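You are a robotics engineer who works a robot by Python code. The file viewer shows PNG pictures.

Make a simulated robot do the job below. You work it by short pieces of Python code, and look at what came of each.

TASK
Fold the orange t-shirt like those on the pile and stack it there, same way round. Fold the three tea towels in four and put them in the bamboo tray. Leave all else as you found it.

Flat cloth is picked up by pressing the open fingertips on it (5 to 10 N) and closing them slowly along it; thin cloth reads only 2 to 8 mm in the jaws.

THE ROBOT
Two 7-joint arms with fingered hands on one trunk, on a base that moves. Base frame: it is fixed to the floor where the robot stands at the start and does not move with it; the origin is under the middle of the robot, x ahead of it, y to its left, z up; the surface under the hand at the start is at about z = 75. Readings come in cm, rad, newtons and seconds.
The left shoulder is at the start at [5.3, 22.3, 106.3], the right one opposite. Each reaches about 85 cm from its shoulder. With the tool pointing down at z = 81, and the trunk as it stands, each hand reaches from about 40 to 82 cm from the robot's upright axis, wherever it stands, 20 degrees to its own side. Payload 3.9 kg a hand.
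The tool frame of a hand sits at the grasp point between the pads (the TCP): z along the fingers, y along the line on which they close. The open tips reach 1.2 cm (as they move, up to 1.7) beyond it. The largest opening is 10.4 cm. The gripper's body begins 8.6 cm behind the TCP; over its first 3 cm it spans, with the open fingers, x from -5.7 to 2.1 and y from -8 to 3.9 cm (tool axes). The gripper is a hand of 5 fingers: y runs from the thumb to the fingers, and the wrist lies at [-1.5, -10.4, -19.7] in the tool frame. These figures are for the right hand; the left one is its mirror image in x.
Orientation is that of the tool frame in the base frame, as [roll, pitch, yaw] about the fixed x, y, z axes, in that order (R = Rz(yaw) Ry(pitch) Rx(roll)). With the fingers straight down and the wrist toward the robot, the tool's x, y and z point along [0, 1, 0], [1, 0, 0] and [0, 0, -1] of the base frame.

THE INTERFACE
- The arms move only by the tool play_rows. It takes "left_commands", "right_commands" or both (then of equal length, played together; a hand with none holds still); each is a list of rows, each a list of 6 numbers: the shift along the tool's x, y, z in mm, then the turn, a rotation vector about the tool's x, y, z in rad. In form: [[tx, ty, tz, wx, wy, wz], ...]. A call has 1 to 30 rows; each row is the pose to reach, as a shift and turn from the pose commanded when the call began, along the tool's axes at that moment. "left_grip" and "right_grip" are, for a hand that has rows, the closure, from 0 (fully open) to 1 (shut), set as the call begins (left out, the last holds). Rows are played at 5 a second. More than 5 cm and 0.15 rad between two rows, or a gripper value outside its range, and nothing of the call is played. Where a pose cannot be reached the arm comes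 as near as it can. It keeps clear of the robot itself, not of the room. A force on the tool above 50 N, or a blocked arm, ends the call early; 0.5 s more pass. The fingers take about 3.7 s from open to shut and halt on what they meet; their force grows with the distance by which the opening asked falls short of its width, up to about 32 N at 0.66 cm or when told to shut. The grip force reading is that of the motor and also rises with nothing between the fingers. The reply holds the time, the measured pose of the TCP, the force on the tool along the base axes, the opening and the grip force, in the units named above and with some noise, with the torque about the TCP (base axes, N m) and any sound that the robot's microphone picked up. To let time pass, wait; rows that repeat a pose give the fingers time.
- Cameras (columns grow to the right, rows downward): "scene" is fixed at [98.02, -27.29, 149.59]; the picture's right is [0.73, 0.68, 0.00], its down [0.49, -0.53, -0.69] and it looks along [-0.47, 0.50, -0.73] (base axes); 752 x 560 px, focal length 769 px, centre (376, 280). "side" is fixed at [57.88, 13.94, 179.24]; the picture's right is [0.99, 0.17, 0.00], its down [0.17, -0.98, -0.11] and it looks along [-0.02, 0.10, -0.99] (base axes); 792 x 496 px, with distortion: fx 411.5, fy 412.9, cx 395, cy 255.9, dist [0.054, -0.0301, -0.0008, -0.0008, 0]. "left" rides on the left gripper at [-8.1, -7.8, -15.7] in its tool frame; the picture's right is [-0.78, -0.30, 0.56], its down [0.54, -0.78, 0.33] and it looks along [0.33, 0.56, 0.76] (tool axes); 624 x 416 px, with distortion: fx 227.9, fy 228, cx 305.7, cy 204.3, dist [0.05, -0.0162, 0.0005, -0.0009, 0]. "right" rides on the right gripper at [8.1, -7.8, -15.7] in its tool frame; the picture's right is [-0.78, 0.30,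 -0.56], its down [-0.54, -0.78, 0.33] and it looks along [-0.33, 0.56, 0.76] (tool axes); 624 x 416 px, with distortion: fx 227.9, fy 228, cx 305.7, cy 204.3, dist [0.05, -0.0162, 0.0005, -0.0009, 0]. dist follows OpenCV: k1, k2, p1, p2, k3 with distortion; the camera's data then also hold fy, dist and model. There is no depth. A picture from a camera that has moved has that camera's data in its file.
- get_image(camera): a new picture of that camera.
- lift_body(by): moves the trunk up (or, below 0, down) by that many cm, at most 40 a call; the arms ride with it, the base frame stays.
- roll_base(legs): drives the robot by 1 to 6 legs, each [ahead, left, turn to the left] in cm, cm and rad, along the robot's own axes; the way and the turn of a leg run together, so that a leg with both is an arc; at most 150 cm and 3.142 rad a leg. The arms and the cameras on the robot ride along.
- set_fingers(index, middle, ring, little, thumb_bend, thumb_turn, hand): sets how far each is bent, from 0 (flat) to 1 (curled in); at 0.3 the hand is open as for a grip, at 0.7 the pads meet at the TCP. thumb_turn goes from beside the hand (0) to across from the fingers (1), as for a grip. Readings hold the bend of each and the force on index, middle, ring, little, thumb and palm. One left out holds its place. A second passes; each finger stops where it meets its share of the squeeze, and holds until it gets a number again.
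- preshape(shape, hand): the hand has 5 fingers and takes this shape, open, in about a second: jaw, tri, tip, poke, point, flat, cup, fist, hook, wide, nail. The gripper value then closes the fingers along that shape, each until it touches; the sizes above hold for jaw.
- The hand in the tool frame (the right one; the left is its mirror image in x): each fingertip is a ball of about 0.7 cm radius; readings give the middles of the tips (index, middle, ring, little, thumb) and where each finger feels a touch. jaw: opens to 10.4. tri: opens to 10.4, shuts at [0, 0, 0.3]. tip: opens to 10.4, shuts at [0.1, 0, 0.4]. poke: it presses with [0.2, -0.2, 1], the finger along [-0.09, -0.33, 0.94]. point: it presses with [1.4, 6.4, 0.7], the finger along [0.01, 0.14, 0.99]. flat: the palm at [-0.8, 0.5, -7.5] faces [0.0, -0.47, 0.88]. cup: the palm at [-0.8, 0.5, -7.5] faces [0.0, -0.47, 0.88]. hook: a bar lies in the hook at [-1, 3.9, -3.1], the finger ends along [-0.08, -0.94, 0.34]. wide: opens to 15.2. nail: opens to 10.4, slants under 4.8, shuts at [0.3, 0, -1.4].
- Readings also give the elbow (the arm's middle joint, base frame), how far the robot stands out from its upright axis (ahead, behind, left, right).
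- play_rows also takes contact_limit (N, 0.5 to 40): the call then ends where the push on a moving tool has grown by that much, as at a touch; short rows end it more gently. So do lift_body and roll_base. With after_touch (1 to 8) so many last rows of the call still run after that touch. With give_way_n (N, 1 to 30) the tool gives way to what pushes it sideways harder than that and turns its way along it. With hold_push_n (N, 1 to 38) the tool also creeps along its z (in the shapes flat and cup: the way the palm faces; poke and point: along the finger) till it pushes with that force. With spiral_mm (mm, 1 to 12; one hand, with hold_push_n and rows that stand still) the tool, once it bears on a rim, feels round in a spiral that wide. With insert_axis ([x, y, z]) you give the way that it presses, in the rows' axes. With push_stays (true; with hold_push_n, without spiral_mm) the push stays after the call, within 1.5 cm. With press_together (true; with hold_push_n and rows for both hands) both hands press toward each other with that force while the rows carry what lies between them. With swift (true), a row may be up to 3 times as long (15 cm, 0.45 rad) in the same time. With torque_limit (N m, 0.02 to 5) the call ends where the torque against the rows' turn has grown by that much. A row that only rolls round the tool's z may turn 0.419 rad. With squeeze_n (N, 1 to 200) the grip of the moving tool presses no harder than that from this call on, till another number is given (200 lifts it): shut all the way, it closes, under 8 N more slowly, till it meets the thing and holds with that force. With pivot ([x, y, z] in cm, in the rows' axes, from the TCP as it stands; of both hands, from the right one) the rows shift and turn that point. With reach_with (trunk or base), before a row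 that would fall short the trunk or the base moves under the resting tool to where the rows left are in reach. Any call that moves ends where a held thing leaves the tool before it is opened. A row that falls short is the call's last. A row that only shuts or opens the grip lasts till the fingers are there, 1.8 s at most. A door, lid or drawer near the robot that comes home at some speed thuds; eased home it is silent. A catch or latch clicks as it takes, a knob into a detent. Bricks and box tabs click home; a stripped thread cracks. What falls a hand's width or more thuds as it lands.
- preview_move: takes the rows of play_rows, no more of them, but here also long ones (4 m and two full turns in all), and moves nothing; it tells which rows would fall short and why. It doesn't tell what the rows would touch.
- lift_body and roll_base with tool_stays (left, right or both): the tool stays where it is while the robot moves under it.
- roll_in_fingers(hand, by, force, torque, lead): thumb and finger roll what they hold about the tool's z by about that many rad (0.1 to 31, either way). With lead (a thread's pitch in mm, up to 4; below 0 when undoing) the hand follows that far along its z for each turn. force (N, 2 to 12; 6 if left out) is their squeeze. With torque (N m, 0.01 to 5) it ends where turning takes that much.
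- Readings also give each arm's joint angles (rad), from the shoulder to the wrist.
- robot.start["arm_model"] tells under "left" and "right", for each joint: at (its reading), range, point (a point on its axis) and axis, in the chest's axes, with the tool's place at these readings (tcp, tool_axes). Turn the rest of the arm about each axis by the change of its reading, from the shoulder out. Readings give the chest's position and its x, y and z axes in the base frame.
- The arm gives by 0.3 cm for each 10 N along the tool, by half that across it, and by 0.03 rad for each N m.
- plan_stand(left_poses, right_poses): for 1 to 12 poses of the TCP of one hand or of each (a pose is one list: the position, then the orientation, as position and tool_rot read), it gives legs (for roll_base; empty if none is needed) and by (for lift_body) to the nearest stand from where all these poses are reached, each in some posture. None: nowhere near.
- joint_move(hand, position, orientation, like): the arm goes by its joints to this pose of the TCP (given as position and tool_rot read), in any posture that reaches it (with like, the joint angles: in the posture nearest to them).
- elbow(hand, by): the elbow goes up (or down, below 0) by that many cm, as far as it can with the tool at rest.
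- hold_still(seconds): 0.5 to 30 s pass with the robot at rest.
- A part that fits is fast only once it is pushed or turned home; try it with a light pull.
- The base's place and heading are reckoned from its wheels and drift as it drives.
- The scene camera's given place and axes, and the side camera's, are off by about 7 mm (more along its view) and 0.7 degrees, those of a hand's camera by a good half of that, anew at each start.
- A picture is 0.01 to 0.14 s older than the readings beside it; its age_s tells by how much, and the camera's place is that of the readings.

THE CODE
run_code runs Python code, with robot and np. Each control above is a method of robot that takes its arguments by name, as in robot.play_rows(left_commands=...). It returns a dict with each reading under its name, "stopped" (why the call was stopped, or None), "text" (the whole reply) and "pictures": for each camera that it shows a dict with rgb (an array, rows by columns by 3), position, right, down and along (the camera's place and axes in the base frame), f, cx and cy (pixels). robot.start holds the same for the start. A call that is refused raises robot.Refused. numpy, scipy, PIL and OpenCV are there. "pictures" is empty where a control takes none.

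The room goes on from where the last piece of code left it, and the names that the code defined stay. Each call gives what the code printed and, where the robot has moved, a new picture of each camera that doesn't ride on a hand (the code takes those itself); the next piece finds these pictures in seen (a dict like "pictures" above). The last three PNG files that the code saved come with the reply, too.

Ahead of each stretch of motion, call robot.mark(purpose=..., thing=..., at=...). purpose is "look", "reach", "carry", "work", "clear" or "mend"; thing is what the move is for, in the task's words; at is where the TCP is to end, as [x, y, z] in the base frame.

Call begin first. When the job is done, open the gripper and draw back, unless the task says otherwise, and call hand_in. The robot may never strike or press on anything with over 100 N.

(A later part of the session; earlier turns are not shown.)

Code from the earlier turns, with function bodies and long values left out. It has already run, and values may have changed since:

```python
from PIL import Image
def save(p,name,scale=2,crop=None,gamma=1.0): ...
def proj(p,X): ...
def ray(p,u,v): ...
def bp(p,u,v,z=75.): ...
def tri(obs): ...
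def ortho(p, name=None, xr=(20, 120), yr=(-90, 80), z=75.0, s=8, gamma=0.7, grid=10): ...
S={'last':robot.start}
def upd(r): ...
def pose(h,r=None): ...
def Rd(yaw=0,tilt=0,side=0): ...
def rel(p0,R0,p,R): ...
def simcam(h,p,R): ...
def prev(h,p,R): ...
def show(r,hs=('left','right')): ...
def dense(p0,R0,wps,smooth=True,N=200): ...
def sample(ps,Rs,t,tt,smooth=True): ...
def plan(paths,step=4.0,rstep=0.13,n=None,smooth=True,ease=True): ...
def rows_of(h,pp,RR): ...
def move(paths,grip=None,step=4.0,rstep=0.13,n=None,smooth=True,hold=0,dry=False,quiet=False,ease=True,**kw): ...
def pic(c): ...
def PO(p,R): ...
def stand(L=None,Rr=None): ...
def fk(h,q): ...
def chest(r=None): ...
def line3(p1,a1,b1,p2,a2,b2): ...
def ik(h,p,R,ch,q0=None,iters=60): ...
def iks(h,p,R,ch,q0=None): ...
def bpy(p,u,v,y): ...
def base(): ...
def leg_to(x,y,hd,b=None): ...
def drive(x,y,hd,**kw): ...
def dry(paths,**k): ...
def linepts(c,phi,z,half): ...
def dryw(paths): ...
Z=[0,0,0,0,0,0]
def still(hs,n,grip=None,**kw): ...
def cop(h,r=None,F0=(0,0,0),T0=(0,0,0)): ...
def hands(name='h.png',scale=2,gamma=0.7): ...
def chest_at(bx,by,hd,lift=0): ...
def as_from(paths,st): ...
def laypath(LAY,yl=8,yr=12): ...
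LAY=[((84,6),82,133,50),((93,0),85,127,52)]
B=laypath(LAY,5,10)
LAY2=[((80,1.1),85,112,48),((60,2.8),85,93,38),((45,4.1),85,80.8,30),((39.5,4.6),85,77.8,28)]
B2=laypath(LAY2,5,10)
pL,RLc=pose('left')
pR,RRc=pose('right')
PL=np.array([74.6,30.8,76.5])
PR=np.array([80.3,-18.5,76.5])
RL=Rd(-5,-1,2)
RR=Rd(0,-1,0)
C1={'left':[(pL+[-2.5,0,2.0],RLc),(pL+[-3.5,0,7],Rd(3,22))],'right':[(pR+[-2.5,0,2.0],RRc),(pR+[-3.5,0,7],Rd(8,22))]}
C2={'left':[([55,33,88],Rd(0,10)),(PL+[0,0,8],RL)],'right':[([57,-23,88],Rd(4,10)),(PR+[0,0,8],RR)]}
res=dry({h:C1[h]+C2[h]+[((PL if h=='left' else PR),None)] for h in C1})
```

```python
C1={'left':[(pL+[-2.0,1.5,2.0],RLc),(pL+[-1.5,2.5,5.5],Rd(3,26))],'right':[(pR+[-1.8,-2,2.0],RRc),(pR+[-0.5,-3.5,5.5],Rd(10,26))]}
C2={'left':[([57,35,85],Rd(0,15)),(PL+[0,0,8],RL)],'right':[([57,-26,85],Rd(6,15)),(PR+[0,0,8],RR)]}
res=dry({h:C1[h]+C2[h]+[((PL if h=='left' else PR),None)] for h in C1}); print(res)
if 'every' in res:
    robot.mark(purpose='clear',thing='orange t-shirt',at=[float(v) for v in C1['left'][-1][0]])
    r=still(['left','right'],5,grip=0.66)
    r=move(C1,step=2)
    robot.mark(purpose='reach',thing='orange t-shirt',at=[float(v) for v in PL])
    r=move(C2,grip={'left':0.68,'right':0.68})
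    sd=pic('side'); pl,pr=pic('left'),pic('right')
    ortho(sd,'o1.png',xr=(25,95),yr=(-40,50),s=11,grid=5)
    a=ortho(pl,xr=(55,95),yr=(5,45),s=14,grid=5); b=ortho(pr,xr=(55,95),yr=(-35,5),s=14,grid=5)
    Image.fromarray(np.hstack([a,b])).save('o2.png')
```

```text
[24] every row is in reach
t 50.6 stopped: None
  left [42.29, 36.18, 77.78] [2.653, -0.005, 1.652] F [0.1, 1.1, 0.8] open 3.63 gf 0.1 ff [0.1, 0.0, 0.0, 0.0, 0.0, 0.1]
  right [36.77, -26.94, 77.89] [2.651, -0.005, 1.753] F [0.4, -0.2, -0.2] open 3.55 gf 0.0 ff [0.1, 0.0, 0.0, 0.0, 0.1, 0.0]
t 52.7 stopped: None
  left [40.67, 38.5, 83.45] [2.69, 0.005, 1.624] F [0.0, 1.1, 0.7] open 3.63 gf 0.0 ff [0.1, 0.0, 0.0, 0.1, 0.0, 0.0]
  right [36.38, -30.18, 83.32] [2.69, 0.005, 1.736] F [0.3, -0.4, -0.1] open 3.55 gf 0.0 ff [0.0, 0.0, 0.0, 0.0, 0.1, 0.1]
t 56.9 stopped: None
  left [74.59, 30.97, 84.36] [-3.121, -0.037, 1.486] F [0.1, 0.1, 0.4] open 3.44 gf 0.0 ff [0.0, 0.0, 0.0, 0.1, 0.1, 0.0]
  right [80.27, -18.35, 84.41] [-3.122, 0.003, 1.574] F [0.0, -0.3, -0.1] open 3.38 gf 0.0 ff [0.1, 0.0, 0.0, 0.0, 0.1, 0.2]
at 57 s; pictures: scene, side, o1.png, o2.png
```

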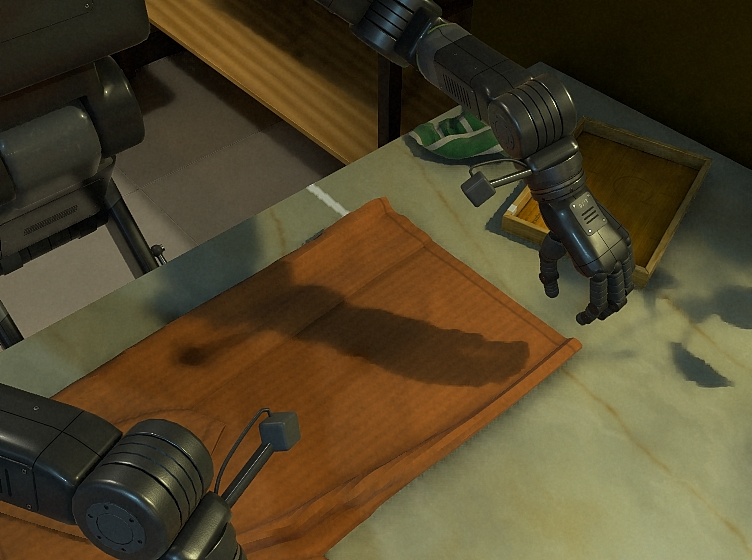

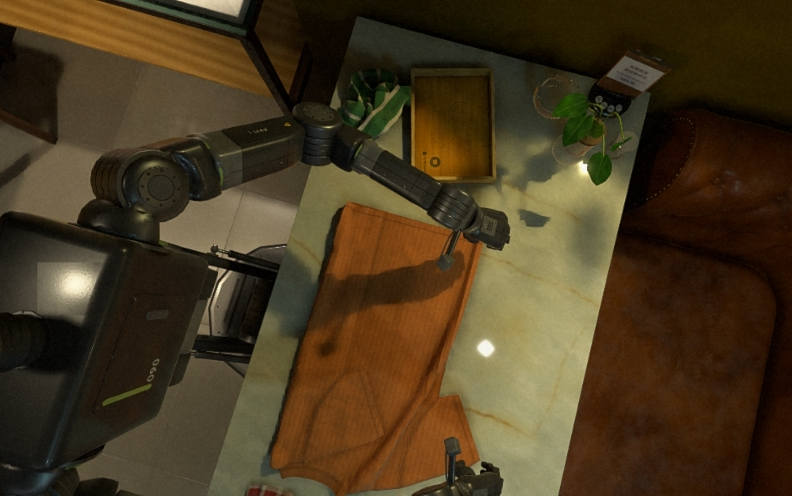

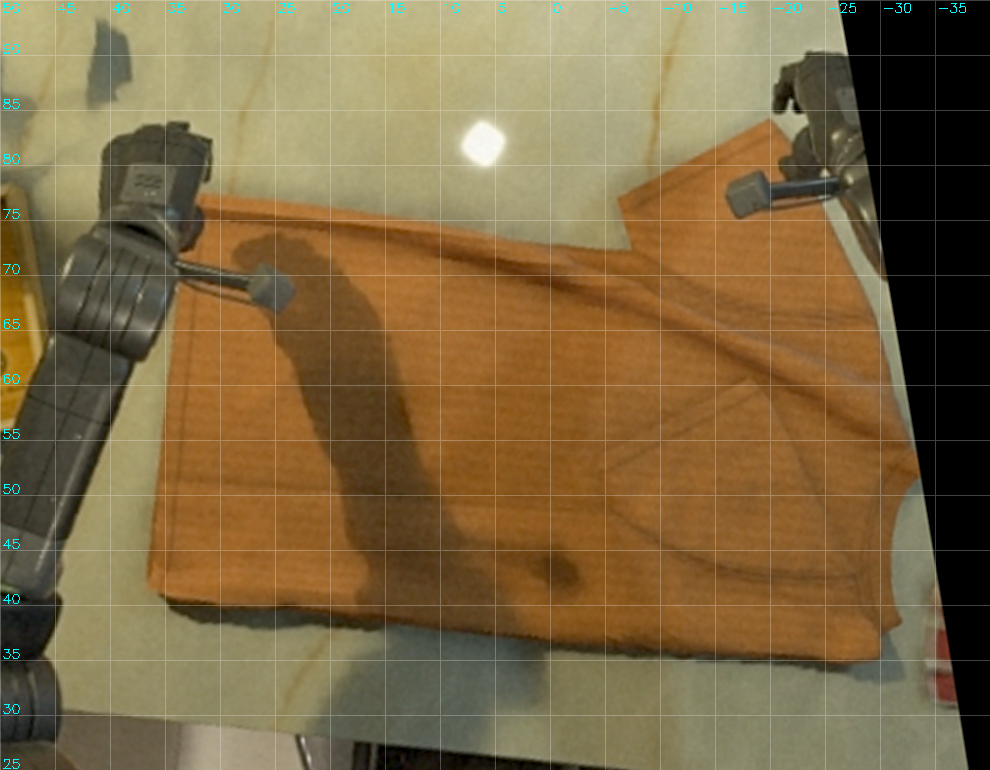

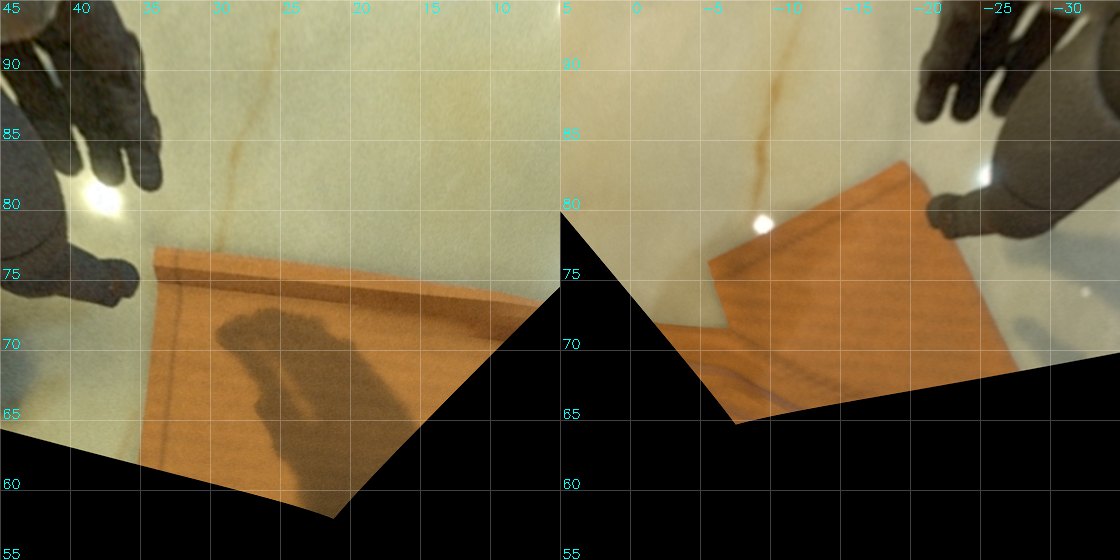

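```python
def pinch(T,push=7,nclose=9,nset=6,step=2.2):
    """T: {hand:(p,R)}, p about 1 cm over first touch"""
    r=move({h:[T[h]] for h in T},step=step,quiet=True)
    if r['stopped']: show(r); return r
    hs=list(T)
    r=still(hs,nset,hold_push_n=push)
    for h in hs: print('  cop',h,cop(h))
    if r['stopped']: return r
    r=still(hs,nclose,grip=1,hold_push_n=push)
    return r
r=pinch({'left':([74.3,31.0,77.3],Rd(-5,-1,2)),'right':([79.9,-18.4,77.2],Rd(0,-1,0))})
pl,pr=hands()
```

```text
t 60.5 stopped: None
  left [74.42, 30.93, 76.33] [-3.129, -0.035, 1.487] F [-0.7, 0.3, 7.2] open 3.4 gf 0.1 ff [0.0, 0.1, 0.1, 0.0, 0.0, 0.1]
  right [79.99, -18.42, 76.31] [-3.129, 0.002, 1.574] F [0.0, -0.7, 7.1] open 3.36 gf 0.2 ff [0.1, 0.1, 0.0, 0.0, 0.0, 0.0]
  cop left [ 0.   1.1 -0. ]
  cop right [ 0.1  0.8 -0. ]
t 64.3 stopped: None
  left [74.38, 30.96, 76.35] [-3.126, -0.037, 1.485] F [-0.4, 0.4, 7.2] open 0.0 gf 31.8 ff [0.0, 0.0, 0.0, 0.0, 0.0, 0.1]
  right [79.93, -18.31, 76.35] [-3.129, 0.0, 1.567] F [-1.1, -0.2, 6.8] open 0.0 gf 32.1 ff [0.0, 0.0, 0.1, 0.1, 0.1, 0.0]
at 64 s; pictures: scene, side, h.png
```

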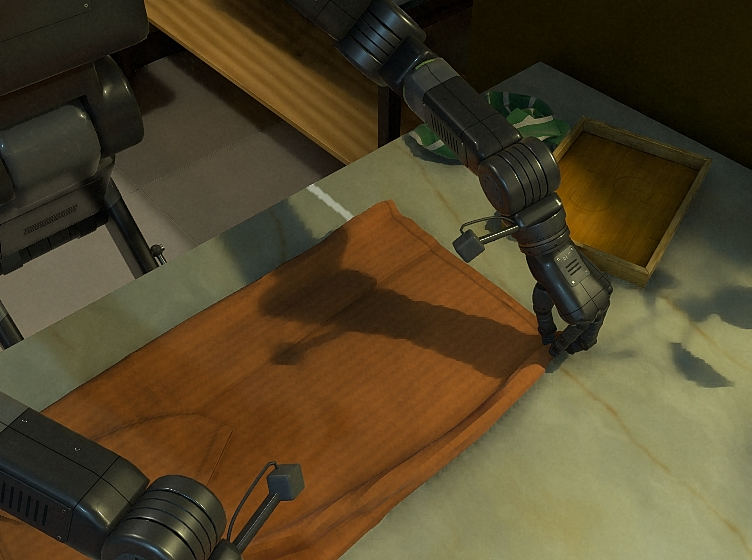

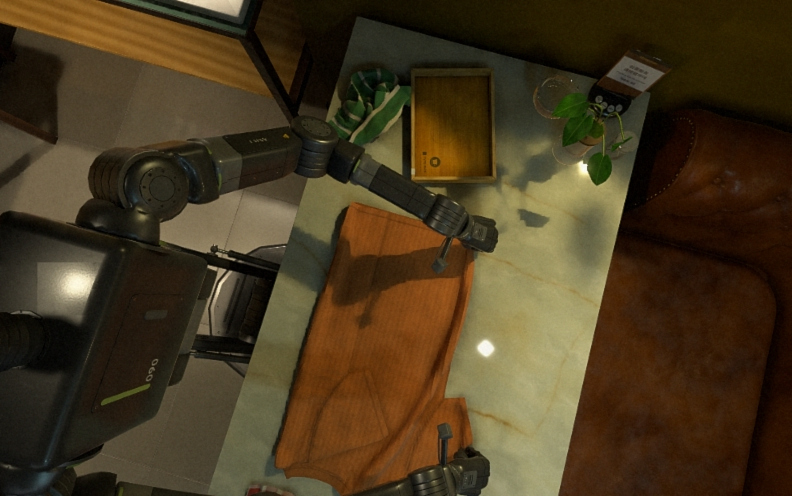

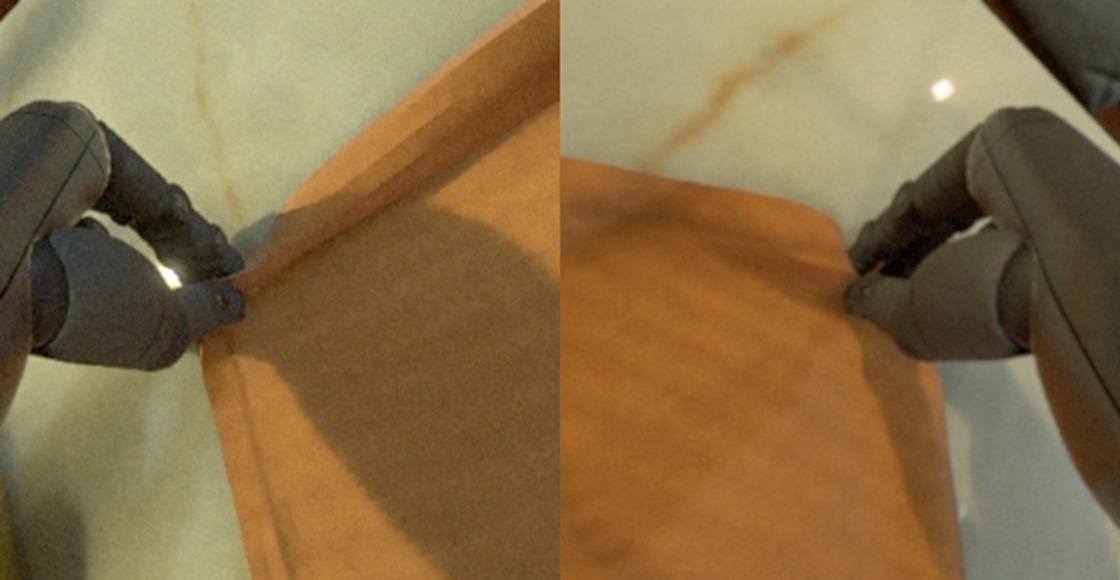

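```python
def arcw(p0,p1,H,ths,Rs):
    p0=np.array(p0,float);p1=np.array(p1,float);out=[]
    for th,R in zip(ths,Rs):
        u=(1-np.cos(np.radians(th)))/2
        out.append((p0+(p1-p0)*u+[0,0,H*np.sin(np.radians(th))],R))
    return out
pL,_=pose('left');pR,_=pose('right')
ths=[25,55,90,125,155,180]; tl=[3,10,18,25,30,32]
F={'left':arcw(pL,[63.2,32.1,78.6],5.0,ths,[Rd(-5,t,2) for t in tl]),'right':arcw(pR,[46.5,-15.2,79.2],13.5,ths,[Rd(0,t) for t in tl])}
res=dry(F); print(res)
if 'every' in res:
    robot.mark(purpose='work',thing='orange t-shirt',at=[46.5,-15.2,79.2])
    r=move(F,step=2.4)
    sd=pic('side'); ortho(sd,'o1.png',xr=(25,90),yr=(-40,50),s=12,grid=5,z=76)
    pl,pr=pic('left'),pic('right')
    save(np.hstack([pl['rgb'],pr['rgb']]),'h.png',1.25,gamma=0.7)
```

```text
[15] right hand would fall short: row 8, 9, 10, 11, 12, 13, 14, 15 (row 8: joint 5 at its end (1 is at the shoulder); short by 3.3 cm and 0.052 rad; another posture of the arm reaches the last pose; with reach_with the robot looks for a place from which the rows are in reach)
at 64 s; pictures: scene, side
```

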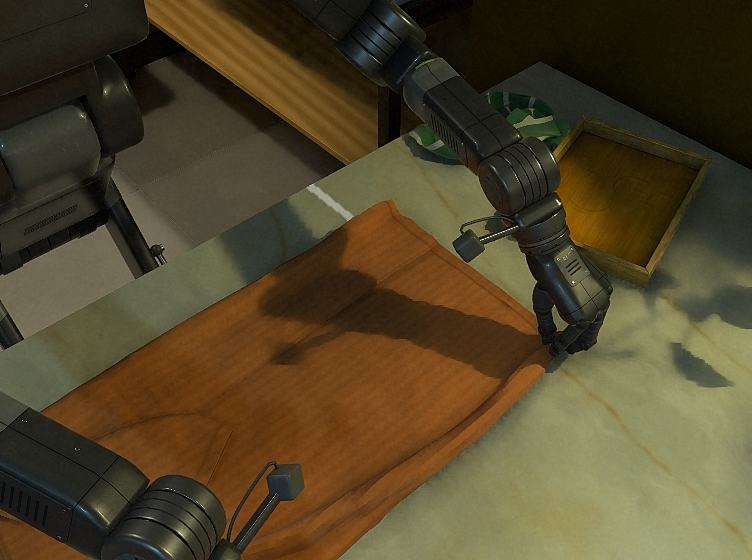

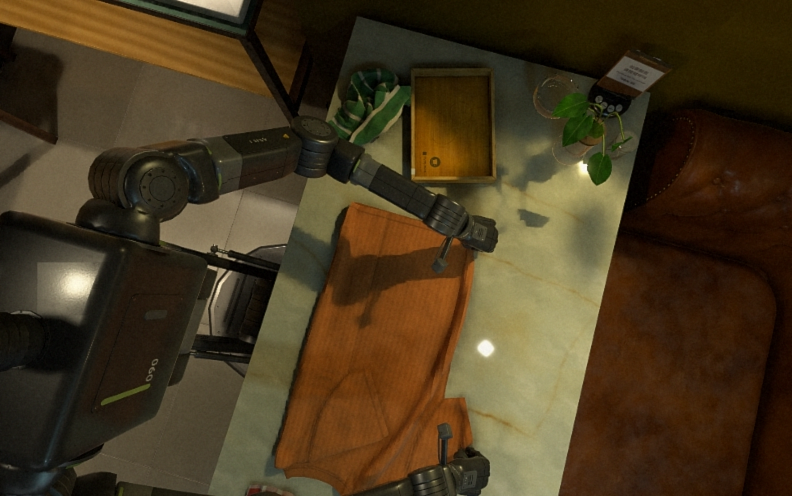

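```python
print(S['last']['right_joint angles'],S['last']['right_elbow'],S['last']['left_joint angles'])
for yaw,side,tm in [(-15,0,32),(15,0,32),(0,-15,32),(0,15,32),(-15,-10,25),(0,0,18)]:
    F['right']=arcw(pR,[46.5,-15.2,79.2],13.5,ths,[Rd(yaw*min(1,t/20),t*tm/32,side*min(1,t/20)) for t in tl])
    print(yaw,side,tm,dry(F)[:150])
```

```text
[1.038, 0.199, -1.183, 0.684, -2.419, 0.733, -2.625] [41.9, -28.11, 104.9] [0.525, 0.646, -0.525, 1.309, 0.555, -0.944, 0.312]
-15 0 32 [15] right hand would fall short: row 11, 12, 13, 14, 15 (row 11: joint 3, 5 at its end (1 is at the shoulder); short by 2.2 cm and 0.035 rad; another
15 0 32 [15] right hand would fall short: row 11, 12, 13, 14, 15 (row 11: joint 5, 7 at its end (1 is at the shoulder); short by 3.2 cm and 0.052 rad; another
0 -15 32 [15] right hand would fall short: row 11, 12, 13, 14, 15 (row 11: joint 3, 5 at its end (1 is at the shoulder); short by 3.1 cm and 0.035 rad; another
0 15 32 [15] right hand would fall short: row 14, 15 (row 14: joint 5, 7 at its end (1 is at the shoulder); short by 1.8 cm and 0.017 rad; another posture of 
-15 -10 25 [15] every row is in reach
0 0 18 [15] right hand would fall short: row 10, 11, 12, 13, 14, 15 (row 10: joint 5 at its end (1 is at the shoulder); short by 3.0 cm and 0.017 rad; anothe
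at 64 s; pictures: scene, side
```

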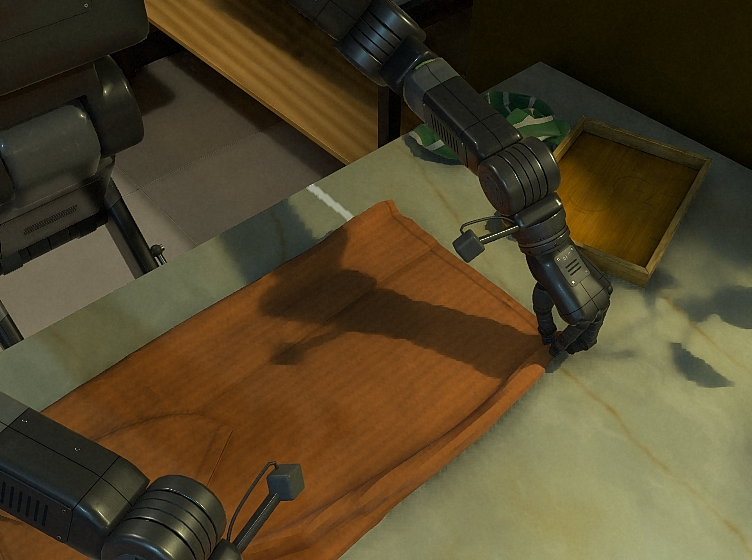

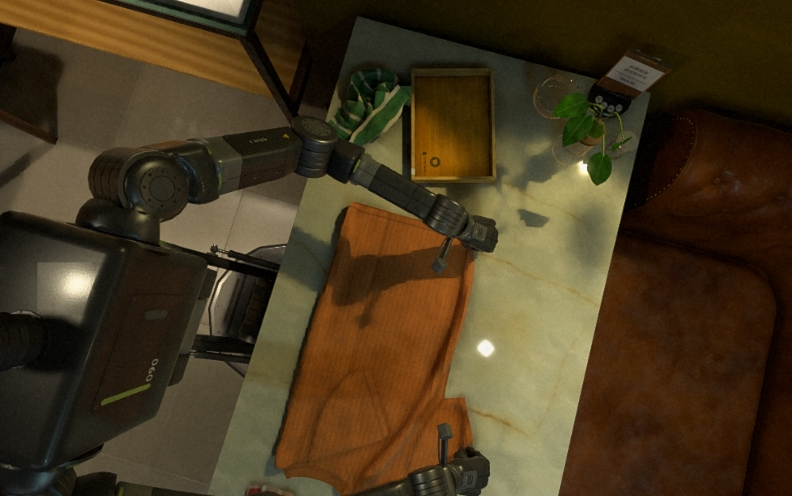

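```python
yaw,side,tm=-15,-10,25
F['right']=arcw(pR,[46.5,-15.2,79.2],13.5,ths,[Rd(yaw*min(1,t/20),t*tm/32,side*min(1,t/20)) for t in tl])
res=dry(F,step=2.4); print(res)
if 'every' in res:
    robot.mark(purpose='work',thing='orange t-shirt',at=[46.5,-15.2,79.2])
    r=move(F,step=2.4)
    sd=pic('side'); ortho(sd,'o1.png',xr=(25,90),yr=(-40,50),s=12,grid=5,z=76)
    pl,pr=pic('left'),pic('right')
    save(np.hstack([pl['rgb'],pr['rgb']]),'h.png',1.25,gamma=0.7)
```

```text
[25] every row is in reach
t 70.5 stopped: None
  left [63.09, 32.19, 78.15] [2.581, -0.025, 1.498] F [0.1, 1.5, 1.1] open 0.0 gf 31.9 ff [0.0, 0.1, 0.0, 0.1, 0.0, 0.0]
  right [46.4, -15.27, 79.0] [2.706, 0.168, 1.231] F [0.2, -0.3, 0.4] open 0.0 gf 32.0 ff [0.0, 0.1, 0.1, 0.0, 0.0, 0.0]
at 71 s; pictures: scene, side, o1.png, h.png
```

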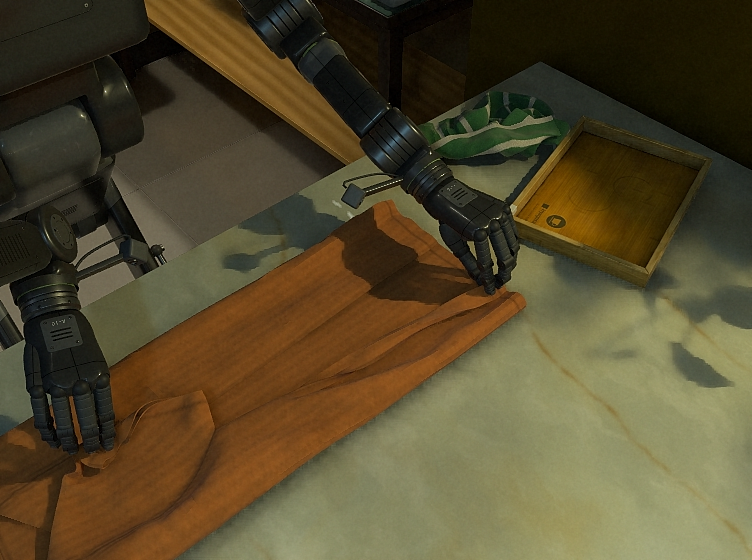

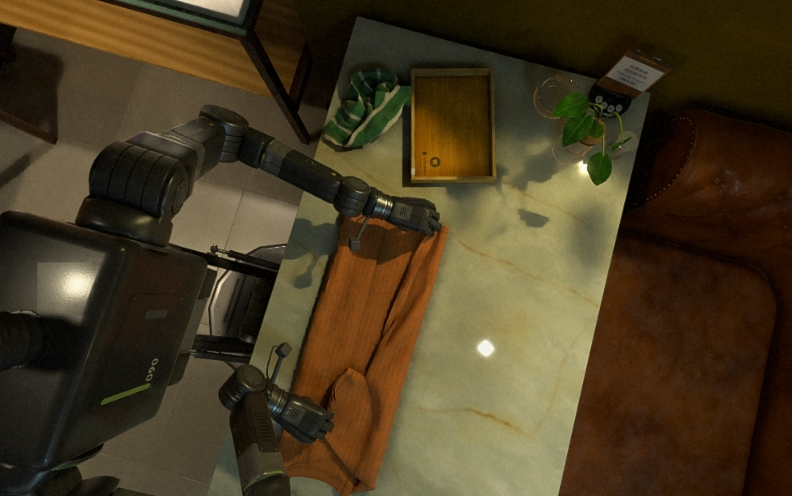

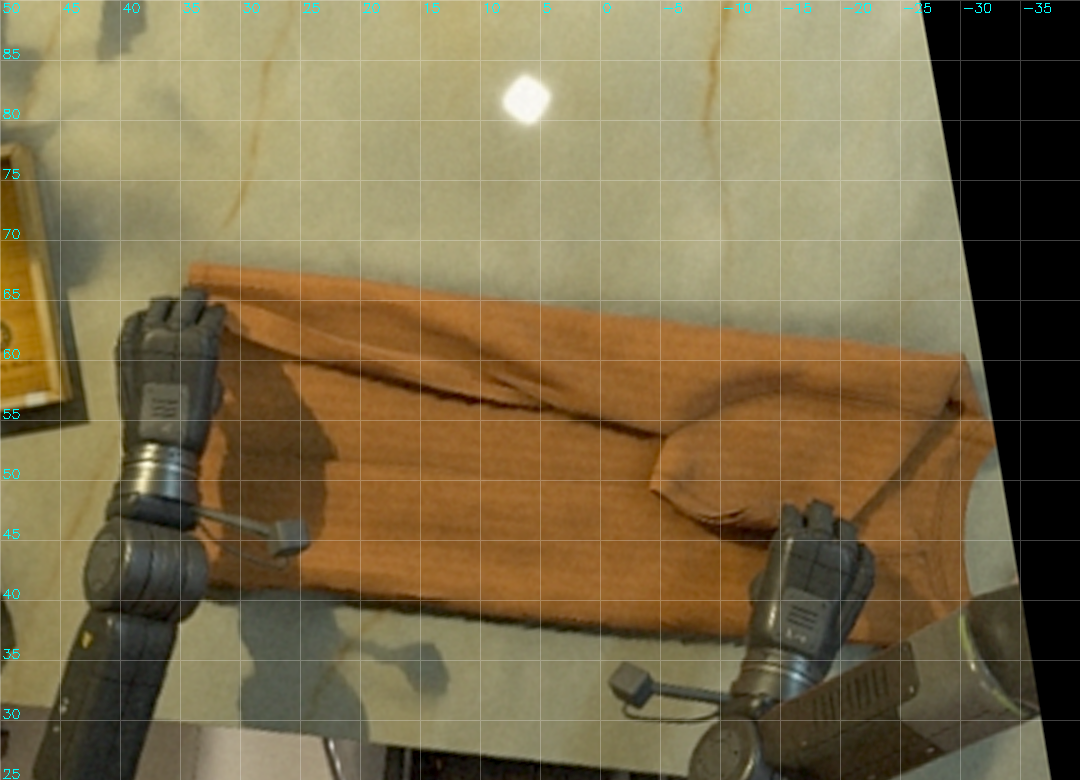

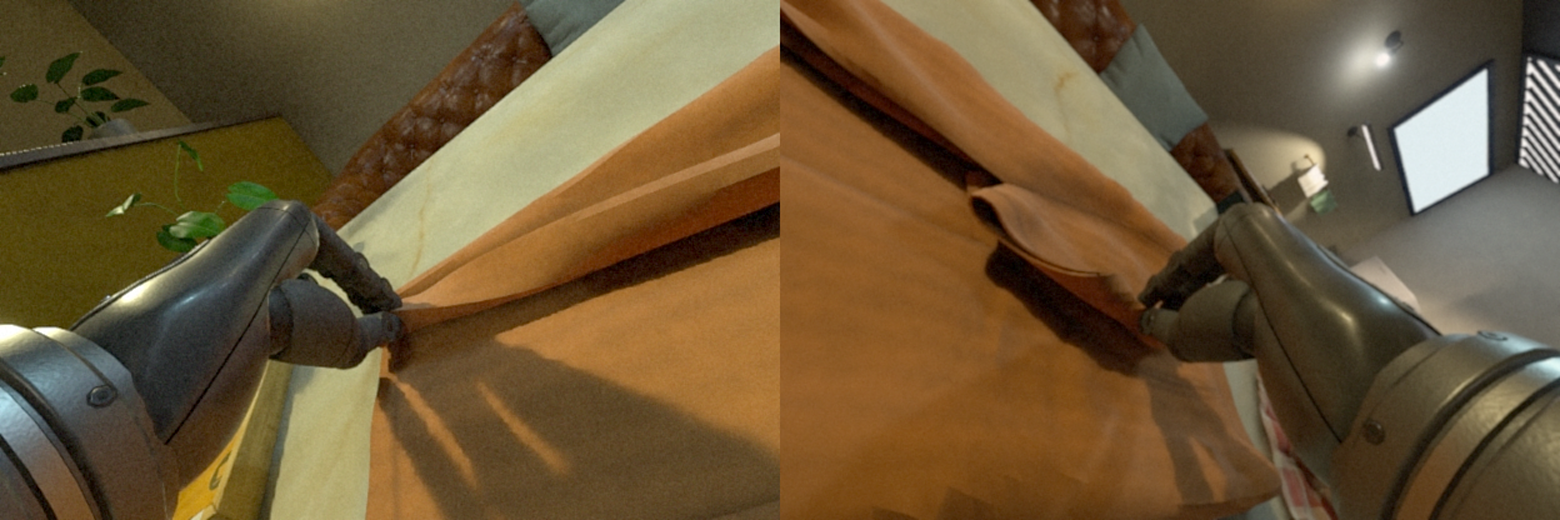

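```python
pL,RLc=pose('left');pR,RRc=pose('right')
C1={'left':[(pL+[-0.5,0,0.6],RLc),(pL+[-5,0.5,1.0],RLc),(pL+[-7,2,6],Rd(-5,25))],'right':[(pR+[-0.5,0,0.5],RRc),(pR+[-4.5,0,0.8],RRc),(pR+[-5,-3,6],Rd(-20,20,-10))]}
res=dry(C1,step=1.5); print(res)
if 'every' in res:
    robot.mark(purpose='clear',thing='orange t-shirt',at=[float(v) for v in C1['left'][-1][0]])
    r=move({h:C1[h][:1] for h in C1},grip={'left':0.68,'right':0.68},n=5,quiet=True)
    r=move({h:C1[h][1:] for h in C1},step=1.8)
    sd=pic('side'); ortho(sd,'o1.png',xr=(25,90),yr=(-40,50),s=12,grid=5,z=76)
    pl,pr=pic('left'),pic('right')
    save(np.hstack([pl['rgb'],pr['rgb']]),'h.png',1.25,gamma=0.7)
```

```text
[10] right hand would fall short: row 2, 3, 4, 5, 6, 7, 8, 9, 10 (row 2: joint 3, 5, 6 at its end (1 is at the shoulder); short by 0.6 cm and 0.0 rad; another posture of the arm reaches the last pose; with reach_with the robot looks for a place from which the rows are in reach)
at 71 s; pictures: scene, side
```

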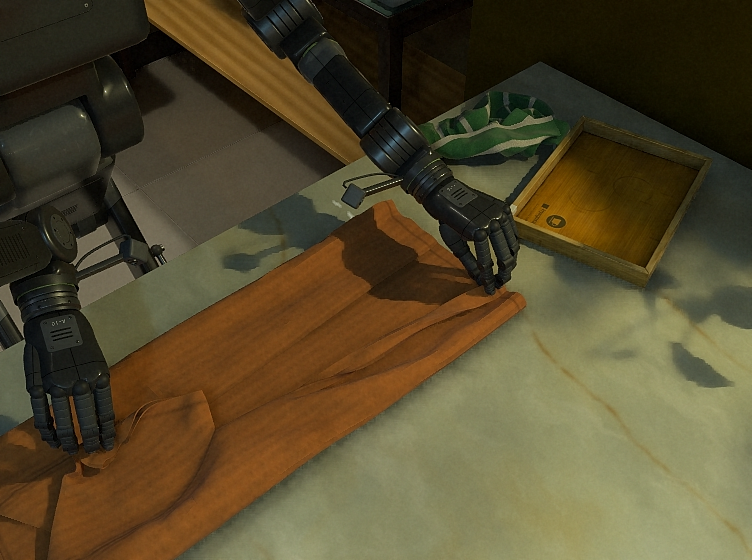

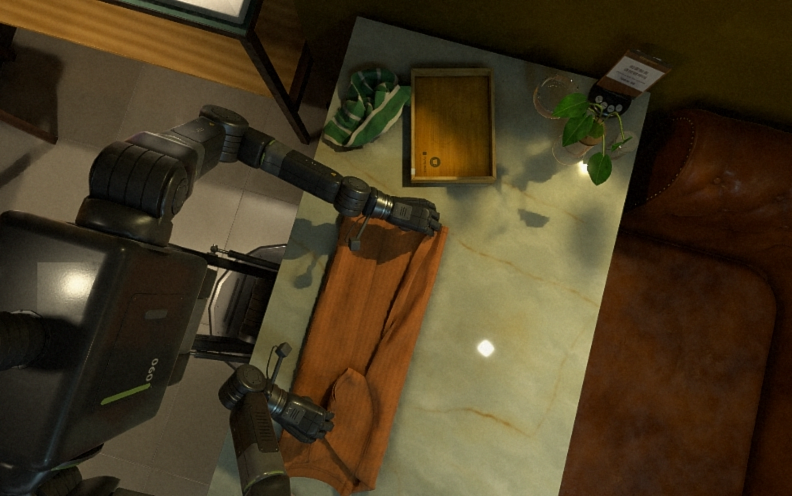

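```python
QG={'left':np.array([0.9,0.65,-0.6,1.5,0.7,-1.3,0.5]),'right':np.array([0.9,0.65,-0.6,1.5,0.7,-1.3,0.5])}
def chk(h,p,R,st,q0=None):
    o=ik(h,p,R,chest_at(*st),QG[h] if q0 is None else q0); return f"{h[0]} e{o['err']:.1f} m{o['margin']:.2f}(j{o['j']}) el{o['elbow'].round(0)}"
o=ik('right',[60,-20,85],Rd(0),chest_at(0,0,0,14),QG['right']); print(o['q'].round(2),o['err'])
o=ik('left',[60,20,85],Rd(0),chest_at(0,0,0,14),QG['left']); print(o['q'].round(2),o['err'])
for lift in [6,14]:
  for hd in [30,42]:
    print('lift',lift,'hd',hd)
    print(' hem ',chk('left',[44,34,76.4],Rd(75),(10,-3,hd,lift)),chk('right',[65,32,76.4],Rd(84),(10,-3,hd,lift)))
    print(' end ',chk('left',[39,-27,79],Rd(55,20),(7,-44,hd,lift)),chk('right',[59,-29,79],Rd(84,25),(7,-44,hd,lift)))
    print(' fold',chk('left',[42,3,76.6],Rd(80),(7,-44,hd,lift)),chk('right',[61,1,76.6],Rd(84),(7,-44,hd,lift)))
```

```text
[ 0.79  0.48 -0.76  1.41  0.47 -1.2   0.6 ] 3.00450907692532e-06
[ 0.79  0.49 -0.76  1.41  0.47 -1.2   0.6 ] 3.0109848319776236e-06
lift 6 hd 30
 hem  l e0.0 m0.05(j6) el[13. 35. 87.] r e0.0 m0.42(j2) el[ 50.  -4. 100.]
 end  l e0.0 m0.22(j2) el[  3. -29.  81.] r e0.0 m0.82(j4) el[ 44. -73.  92.]
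 fold l e0.0 m0.23(j6) el[10.  2. 94.] r e6.4 m0.02(j4) el[ 39. -35. 104.]
lift 6 hd 42
 hem  l e0.0 m0.17(j6) el[12. 27. 85.] r e0.0 m0.73(j2) el[53. -6. 95.]
 end  l e0.0 m0.19(j2) el[  3. -29.  81.] r e0.0 m0.66(j4) el[ 48. -75.  97.]
 fold l e0.0 m0.28(j6) el[ 9. -6. 90.] r e0.0 m0.23(j4) el[ 45. -34. 103.]
lift 14 hd 30
 hem  l e0.0 m0.34(j6) el[10. 27. 91.] r e3.9 m0.02(j4) el[ 43.   1. 108.]
 end  l e0.0 m0.34(j2) el[  2. -25.  88.] r e0.0 m1.06(j2) el[ 42. -71.  98.]
 fold l e0.0 m0.44(j6) el[ 8. -6. 96.] r e13.9 m0.17(j2) el[ 39. -41. 105.]
lift 14 hd 42
 hem  l e0.0 m0.40(j6) el[10. 28. 94.] r e0.0 m0.57(j2) el[ 49.  -3. 103.]
 end  l e0.0 m0.30(j2) el[  2. -25.  89.] r e0.0 m0.93(j4) el[ 47. -73. 102.]
 fold l e0.0 m0.51(j2) el[  9. -10.  97.] r e7.5 m0.32(j4) el[ 43. -38. 106.]
at 71 s; pictures: none, as the robot has not moved
```

```python
robot.mark(purpose='clear',thing='orange t-shirt',at=[56,33,78.8])
r=upd(robot.play_rows(left_commands=[rel(pL,RLc,pL+[0,0,0.7],RLc)]*5,right_commands=[Z]*5,left_grip=0.68,right_grip=0.68)); show(r)
r=upd(robot.roll_base(legs=[[-7,0,0]])); show(r); print(r['robot x, y, heading'])
sd=pic('side'); ortho(sd,'o1.png',xr=(25,90),yr=(-40,50),s=12,grid=5,z=76)
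pl,pr=pic('left'),pic('right')
save(np.hstack([pl['rgb'],pr['rgb']]),'h.png',1.25,gamma=0.7)
```

```text
t 72.1 stopped: None
  left [63.14, 32.15, 78.92] [2.581, -0.025, 1.499] F [0.2, 1.4, 0.9] open 3.38 gf 0.0 ff [0.0, 0.0, 0.0, 0.1, 0.0, 0.1]
  right [46.4, -15.27, 79.0] [2.706, 0.168, 1.231] F [0.3, -0.3, 0.3] open 3.48 gf 0.0 ff [0.1, 0.0, 0.0, 0.0, 0.1, 0.0]
t 73.8 stopped: None
  left [56.13, 32.92, 78.93] [2.581, -0.025, 1.499] F [-0.2, 1.6, 0.8] open 3.38 gf 0.0 ff [0.0, 0.0, 0.1, 0.0, 0.1, 0.0]
  right [39.4, -14.5, 78.96] [2.703, 0.161, 1.232] F [0.3, -0.8, 0.2] open 3.48 gf 0.1 ff [0.1, 0.0, 0.0, 0.0, 0.0, 0.1]
[8.39, 2.52, -0.105]
at 74 s; pictures: scene, side, o1.png, h.png
```

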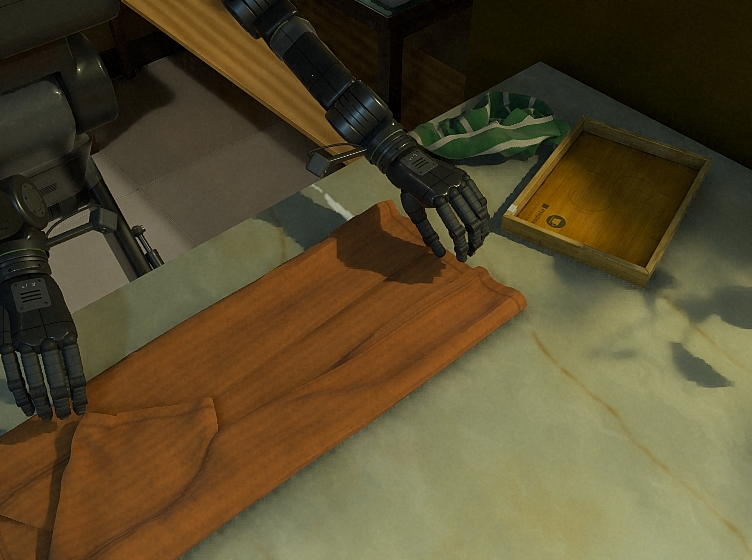

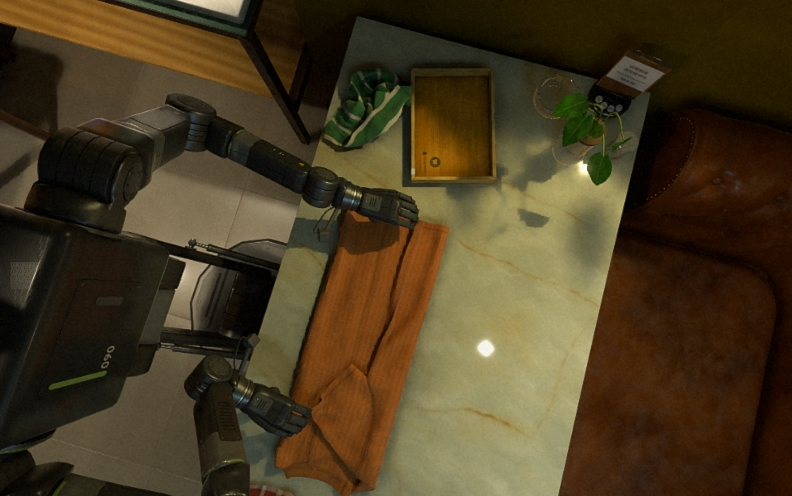

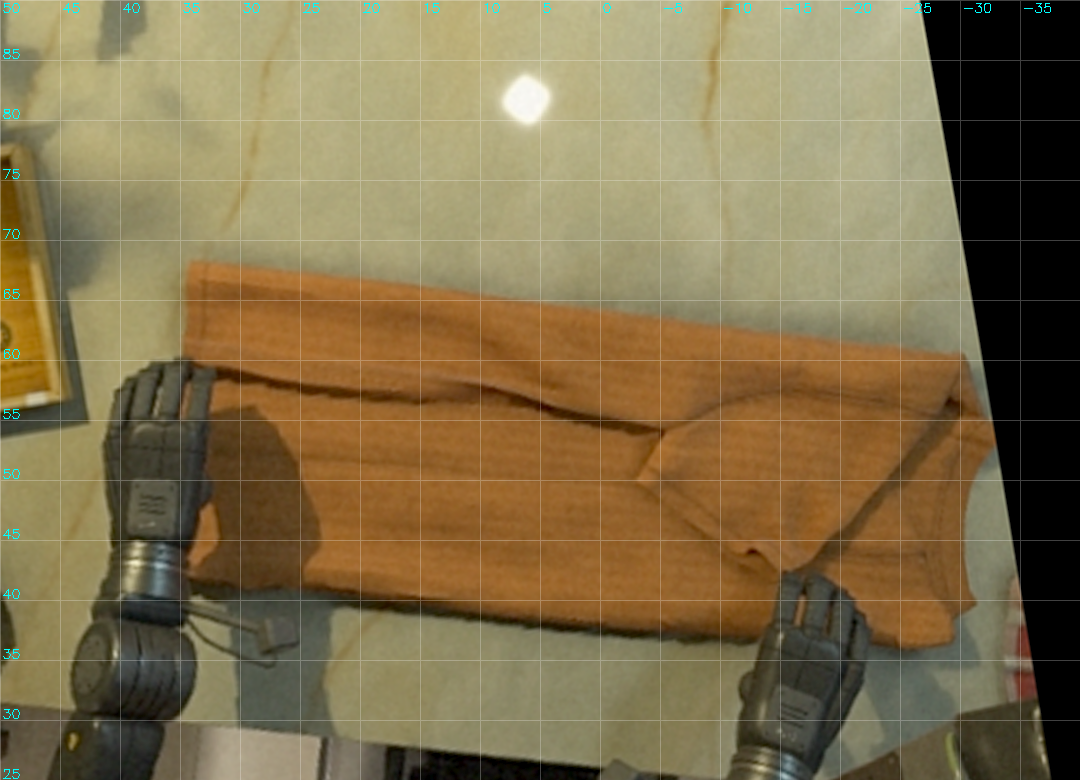

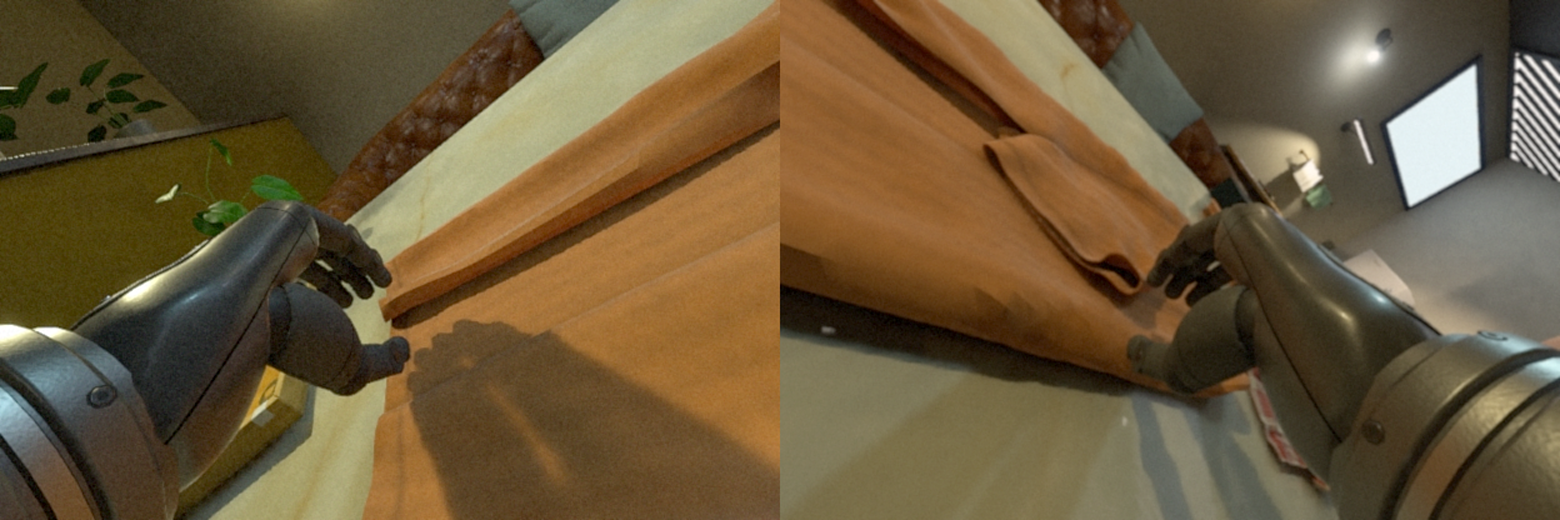

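```python
ST=(10,-4,44)
HL=(np.array([45.2,32.3,88]),Rd(60,-1,2)); HR=(np.array([63.9,30.9,88]),Rd(92,-1,0))
print(chk('left',HL[0]-[0,0,11.6],HL[1],ST+(14,)),chk('right',HR[0]-[0,0,11.6],HR[1],ST+(14,)))
T=as_from({'left':[HL],'right':[HR]},ST); print(T['left'][0][0],T['right'][0][0])
pL,RLc=pose('left');pR,RRc=pose('right')
up={'right':[(pR+[1.5,-1,4],RRc),(pR+[8,-3,10],Rd(-18,18,-8))],'left':[(pL+[0,0,4],RLc),(pL+[1,-8,9],Rd(2,18))]}
res=dry(up); print(res)
if 'every' in res:
    robot.mark(purpose='reach',thing='orange t-shirt',at=[63.9,30.9,76.5])
    r=move(up,grip={'left':0.57,'right':0.57})
    o=ik('right',*T['right'][0],chest(),QG['right']); print(o['q'].round(2),o['err'])
    p,R=T['right'][0]
    try:
        r=upd(robot.joint_move(hand='right',position=[float(v) for v in p+[0,0,2]],orientation=[float(v) for v in R.as_euler('xyz')],like=[float(v) for v in o['q']])); show(r); print(r['right_joint angles'])
    except robot.Refused as e: print('refused',e)
```

```text
l e0.0 m0.49(j2) el[ 9. 28. 95.] r e0.0 m0.62(j2) el[ 50.  -4. 103.]
[58.82251744 -1.12570776 88.        ] [ 69.76591638 -16.35370893  88.        ]
[5] every row is in reach
t 75.9 stopped: None
  right [47.48, -17.55, 88.77] [2.825, 0.133, 1.217] F [0.1, -0.7, -0.1] open 4.52 gf 0.1 ff [0.0, 0.0, 0.1, 0.0, 0.0, 0.0]
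  left [57.17, 24.84, 87.95] [2.826, -0.002, 1.604] F [0.3, 0.7, 0.6] open 4.39 gf 0.0 ff [0.0, 0.0, 0.0, 0.0, 0.0, 0.0]
[ 1.04  0.32 -0.81  0.96  1.11 -1.11 -0.5 ] 2.498047987565486e-05
t 82.0 stopped: None
  left [57.22, 24.84, 87.92] [2.827, -0.002, 1.605] F [0.1, 0.7, 0.6] open 4.39 gf 0.0 ff [0.0, 0.0, 0.0, 0.1, 0.1, 0.0]
  right [69.77, -16.35, 90.06] [-3.119, 0.002, 2.306] F [0.2, -0.4, -0.2] open 4.54 gf 0.1 ff [0.0, 0.0, 0.0, 0.0, 0.0, 0.0]
[1.051, 0.328, -0.773, 1.012, 1.082, -1.173, -0.463]
at 82 s; pictures: scene, side
```

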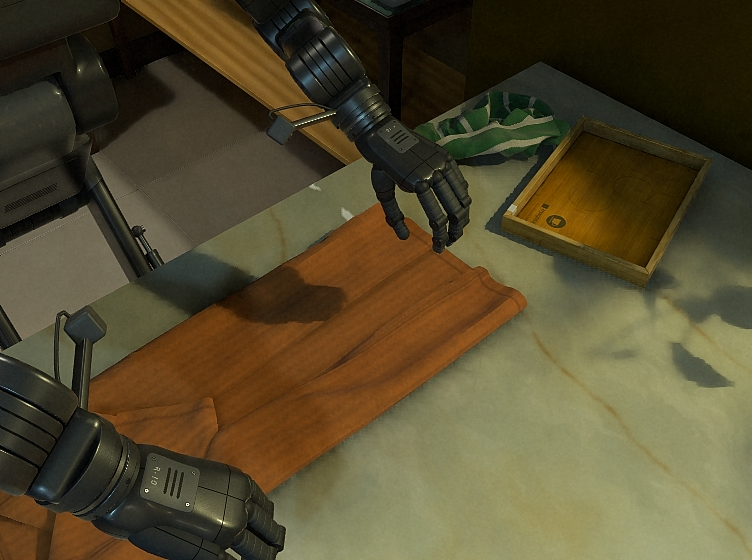

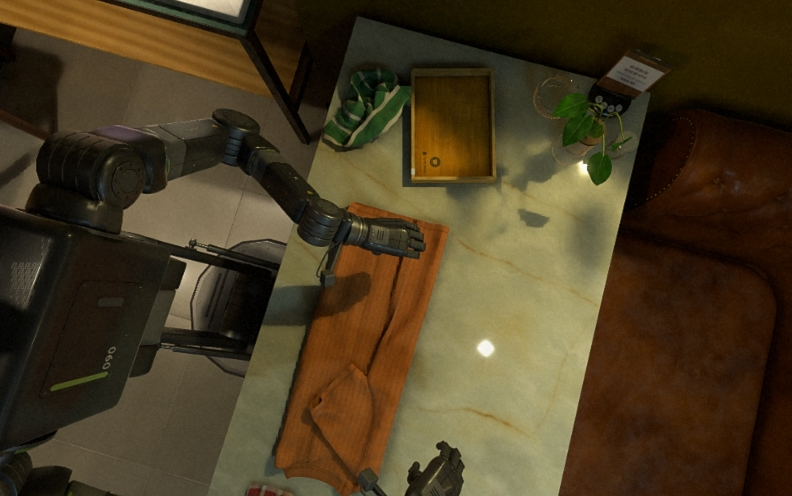

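```python
r=drive(*ST)
H={'left':[(HL[0]-[0,0,4],HL[1])],'right':[(HR[0]-[0,0,4],HR[1])]}
res=dry({h:H[h]+[(H[h][0][0]-[0,0,7.8],None)] for h in H}); print(res)
if 'every' in res:
    r=move(H)
    sd=pic('side'); pl,pr=pic('left'),pic('right')
    k=dict(xr=(35,75),yr=(15,50),s=12,grid=5,z=76)
    Image.fromarray(np.hstack([ortho(sd,**k),ortho(pl,**k),ortho(pr,**k)])).save('o2.png')
```

```text
t 84.8 stopped: None
  left [23.38, 48.22, 87.89] [2.827, -0.002, 2.495] F [-0.4, 0.6, 0.5] open 4.39 gf 0.0 ff [0.0, 0.0, 0.0, 0.0, 0.0, 0.0]
  right [63.28, 32.01, 89.98] [-3.119, 0.002, -3.089] F [0.5, 0.0, -0.3] open 4.54 gf 0.0 ff [0.0, 0.0, 0.0, 0.0, 0.1, 0.0]
  base [10.05, -3.72, 0.787] chest [8.1, -5.49, 121.23]
[13] every row is in reach
t 87.8 stopped: None
  left [45.08, 32.14, 84.06] [-3.124, -0.033, 2.61] F [0.1, -0.1, 0.0] open 4.39 gf 0.0 ff [0.0, 0.0, 0.2, 0.0, 0.0, 0.1]
  right [63.98, 30.76, 84.02] [-3.119, -0.002, -3.105] F [0.5, -0.2, 0.1] open 4.54 gf 0.0 ff [0.0, 0.1, 0.0, 0.1, 0.1, 0.1]
at 88 s; pictures: scene, side, o2.png
```

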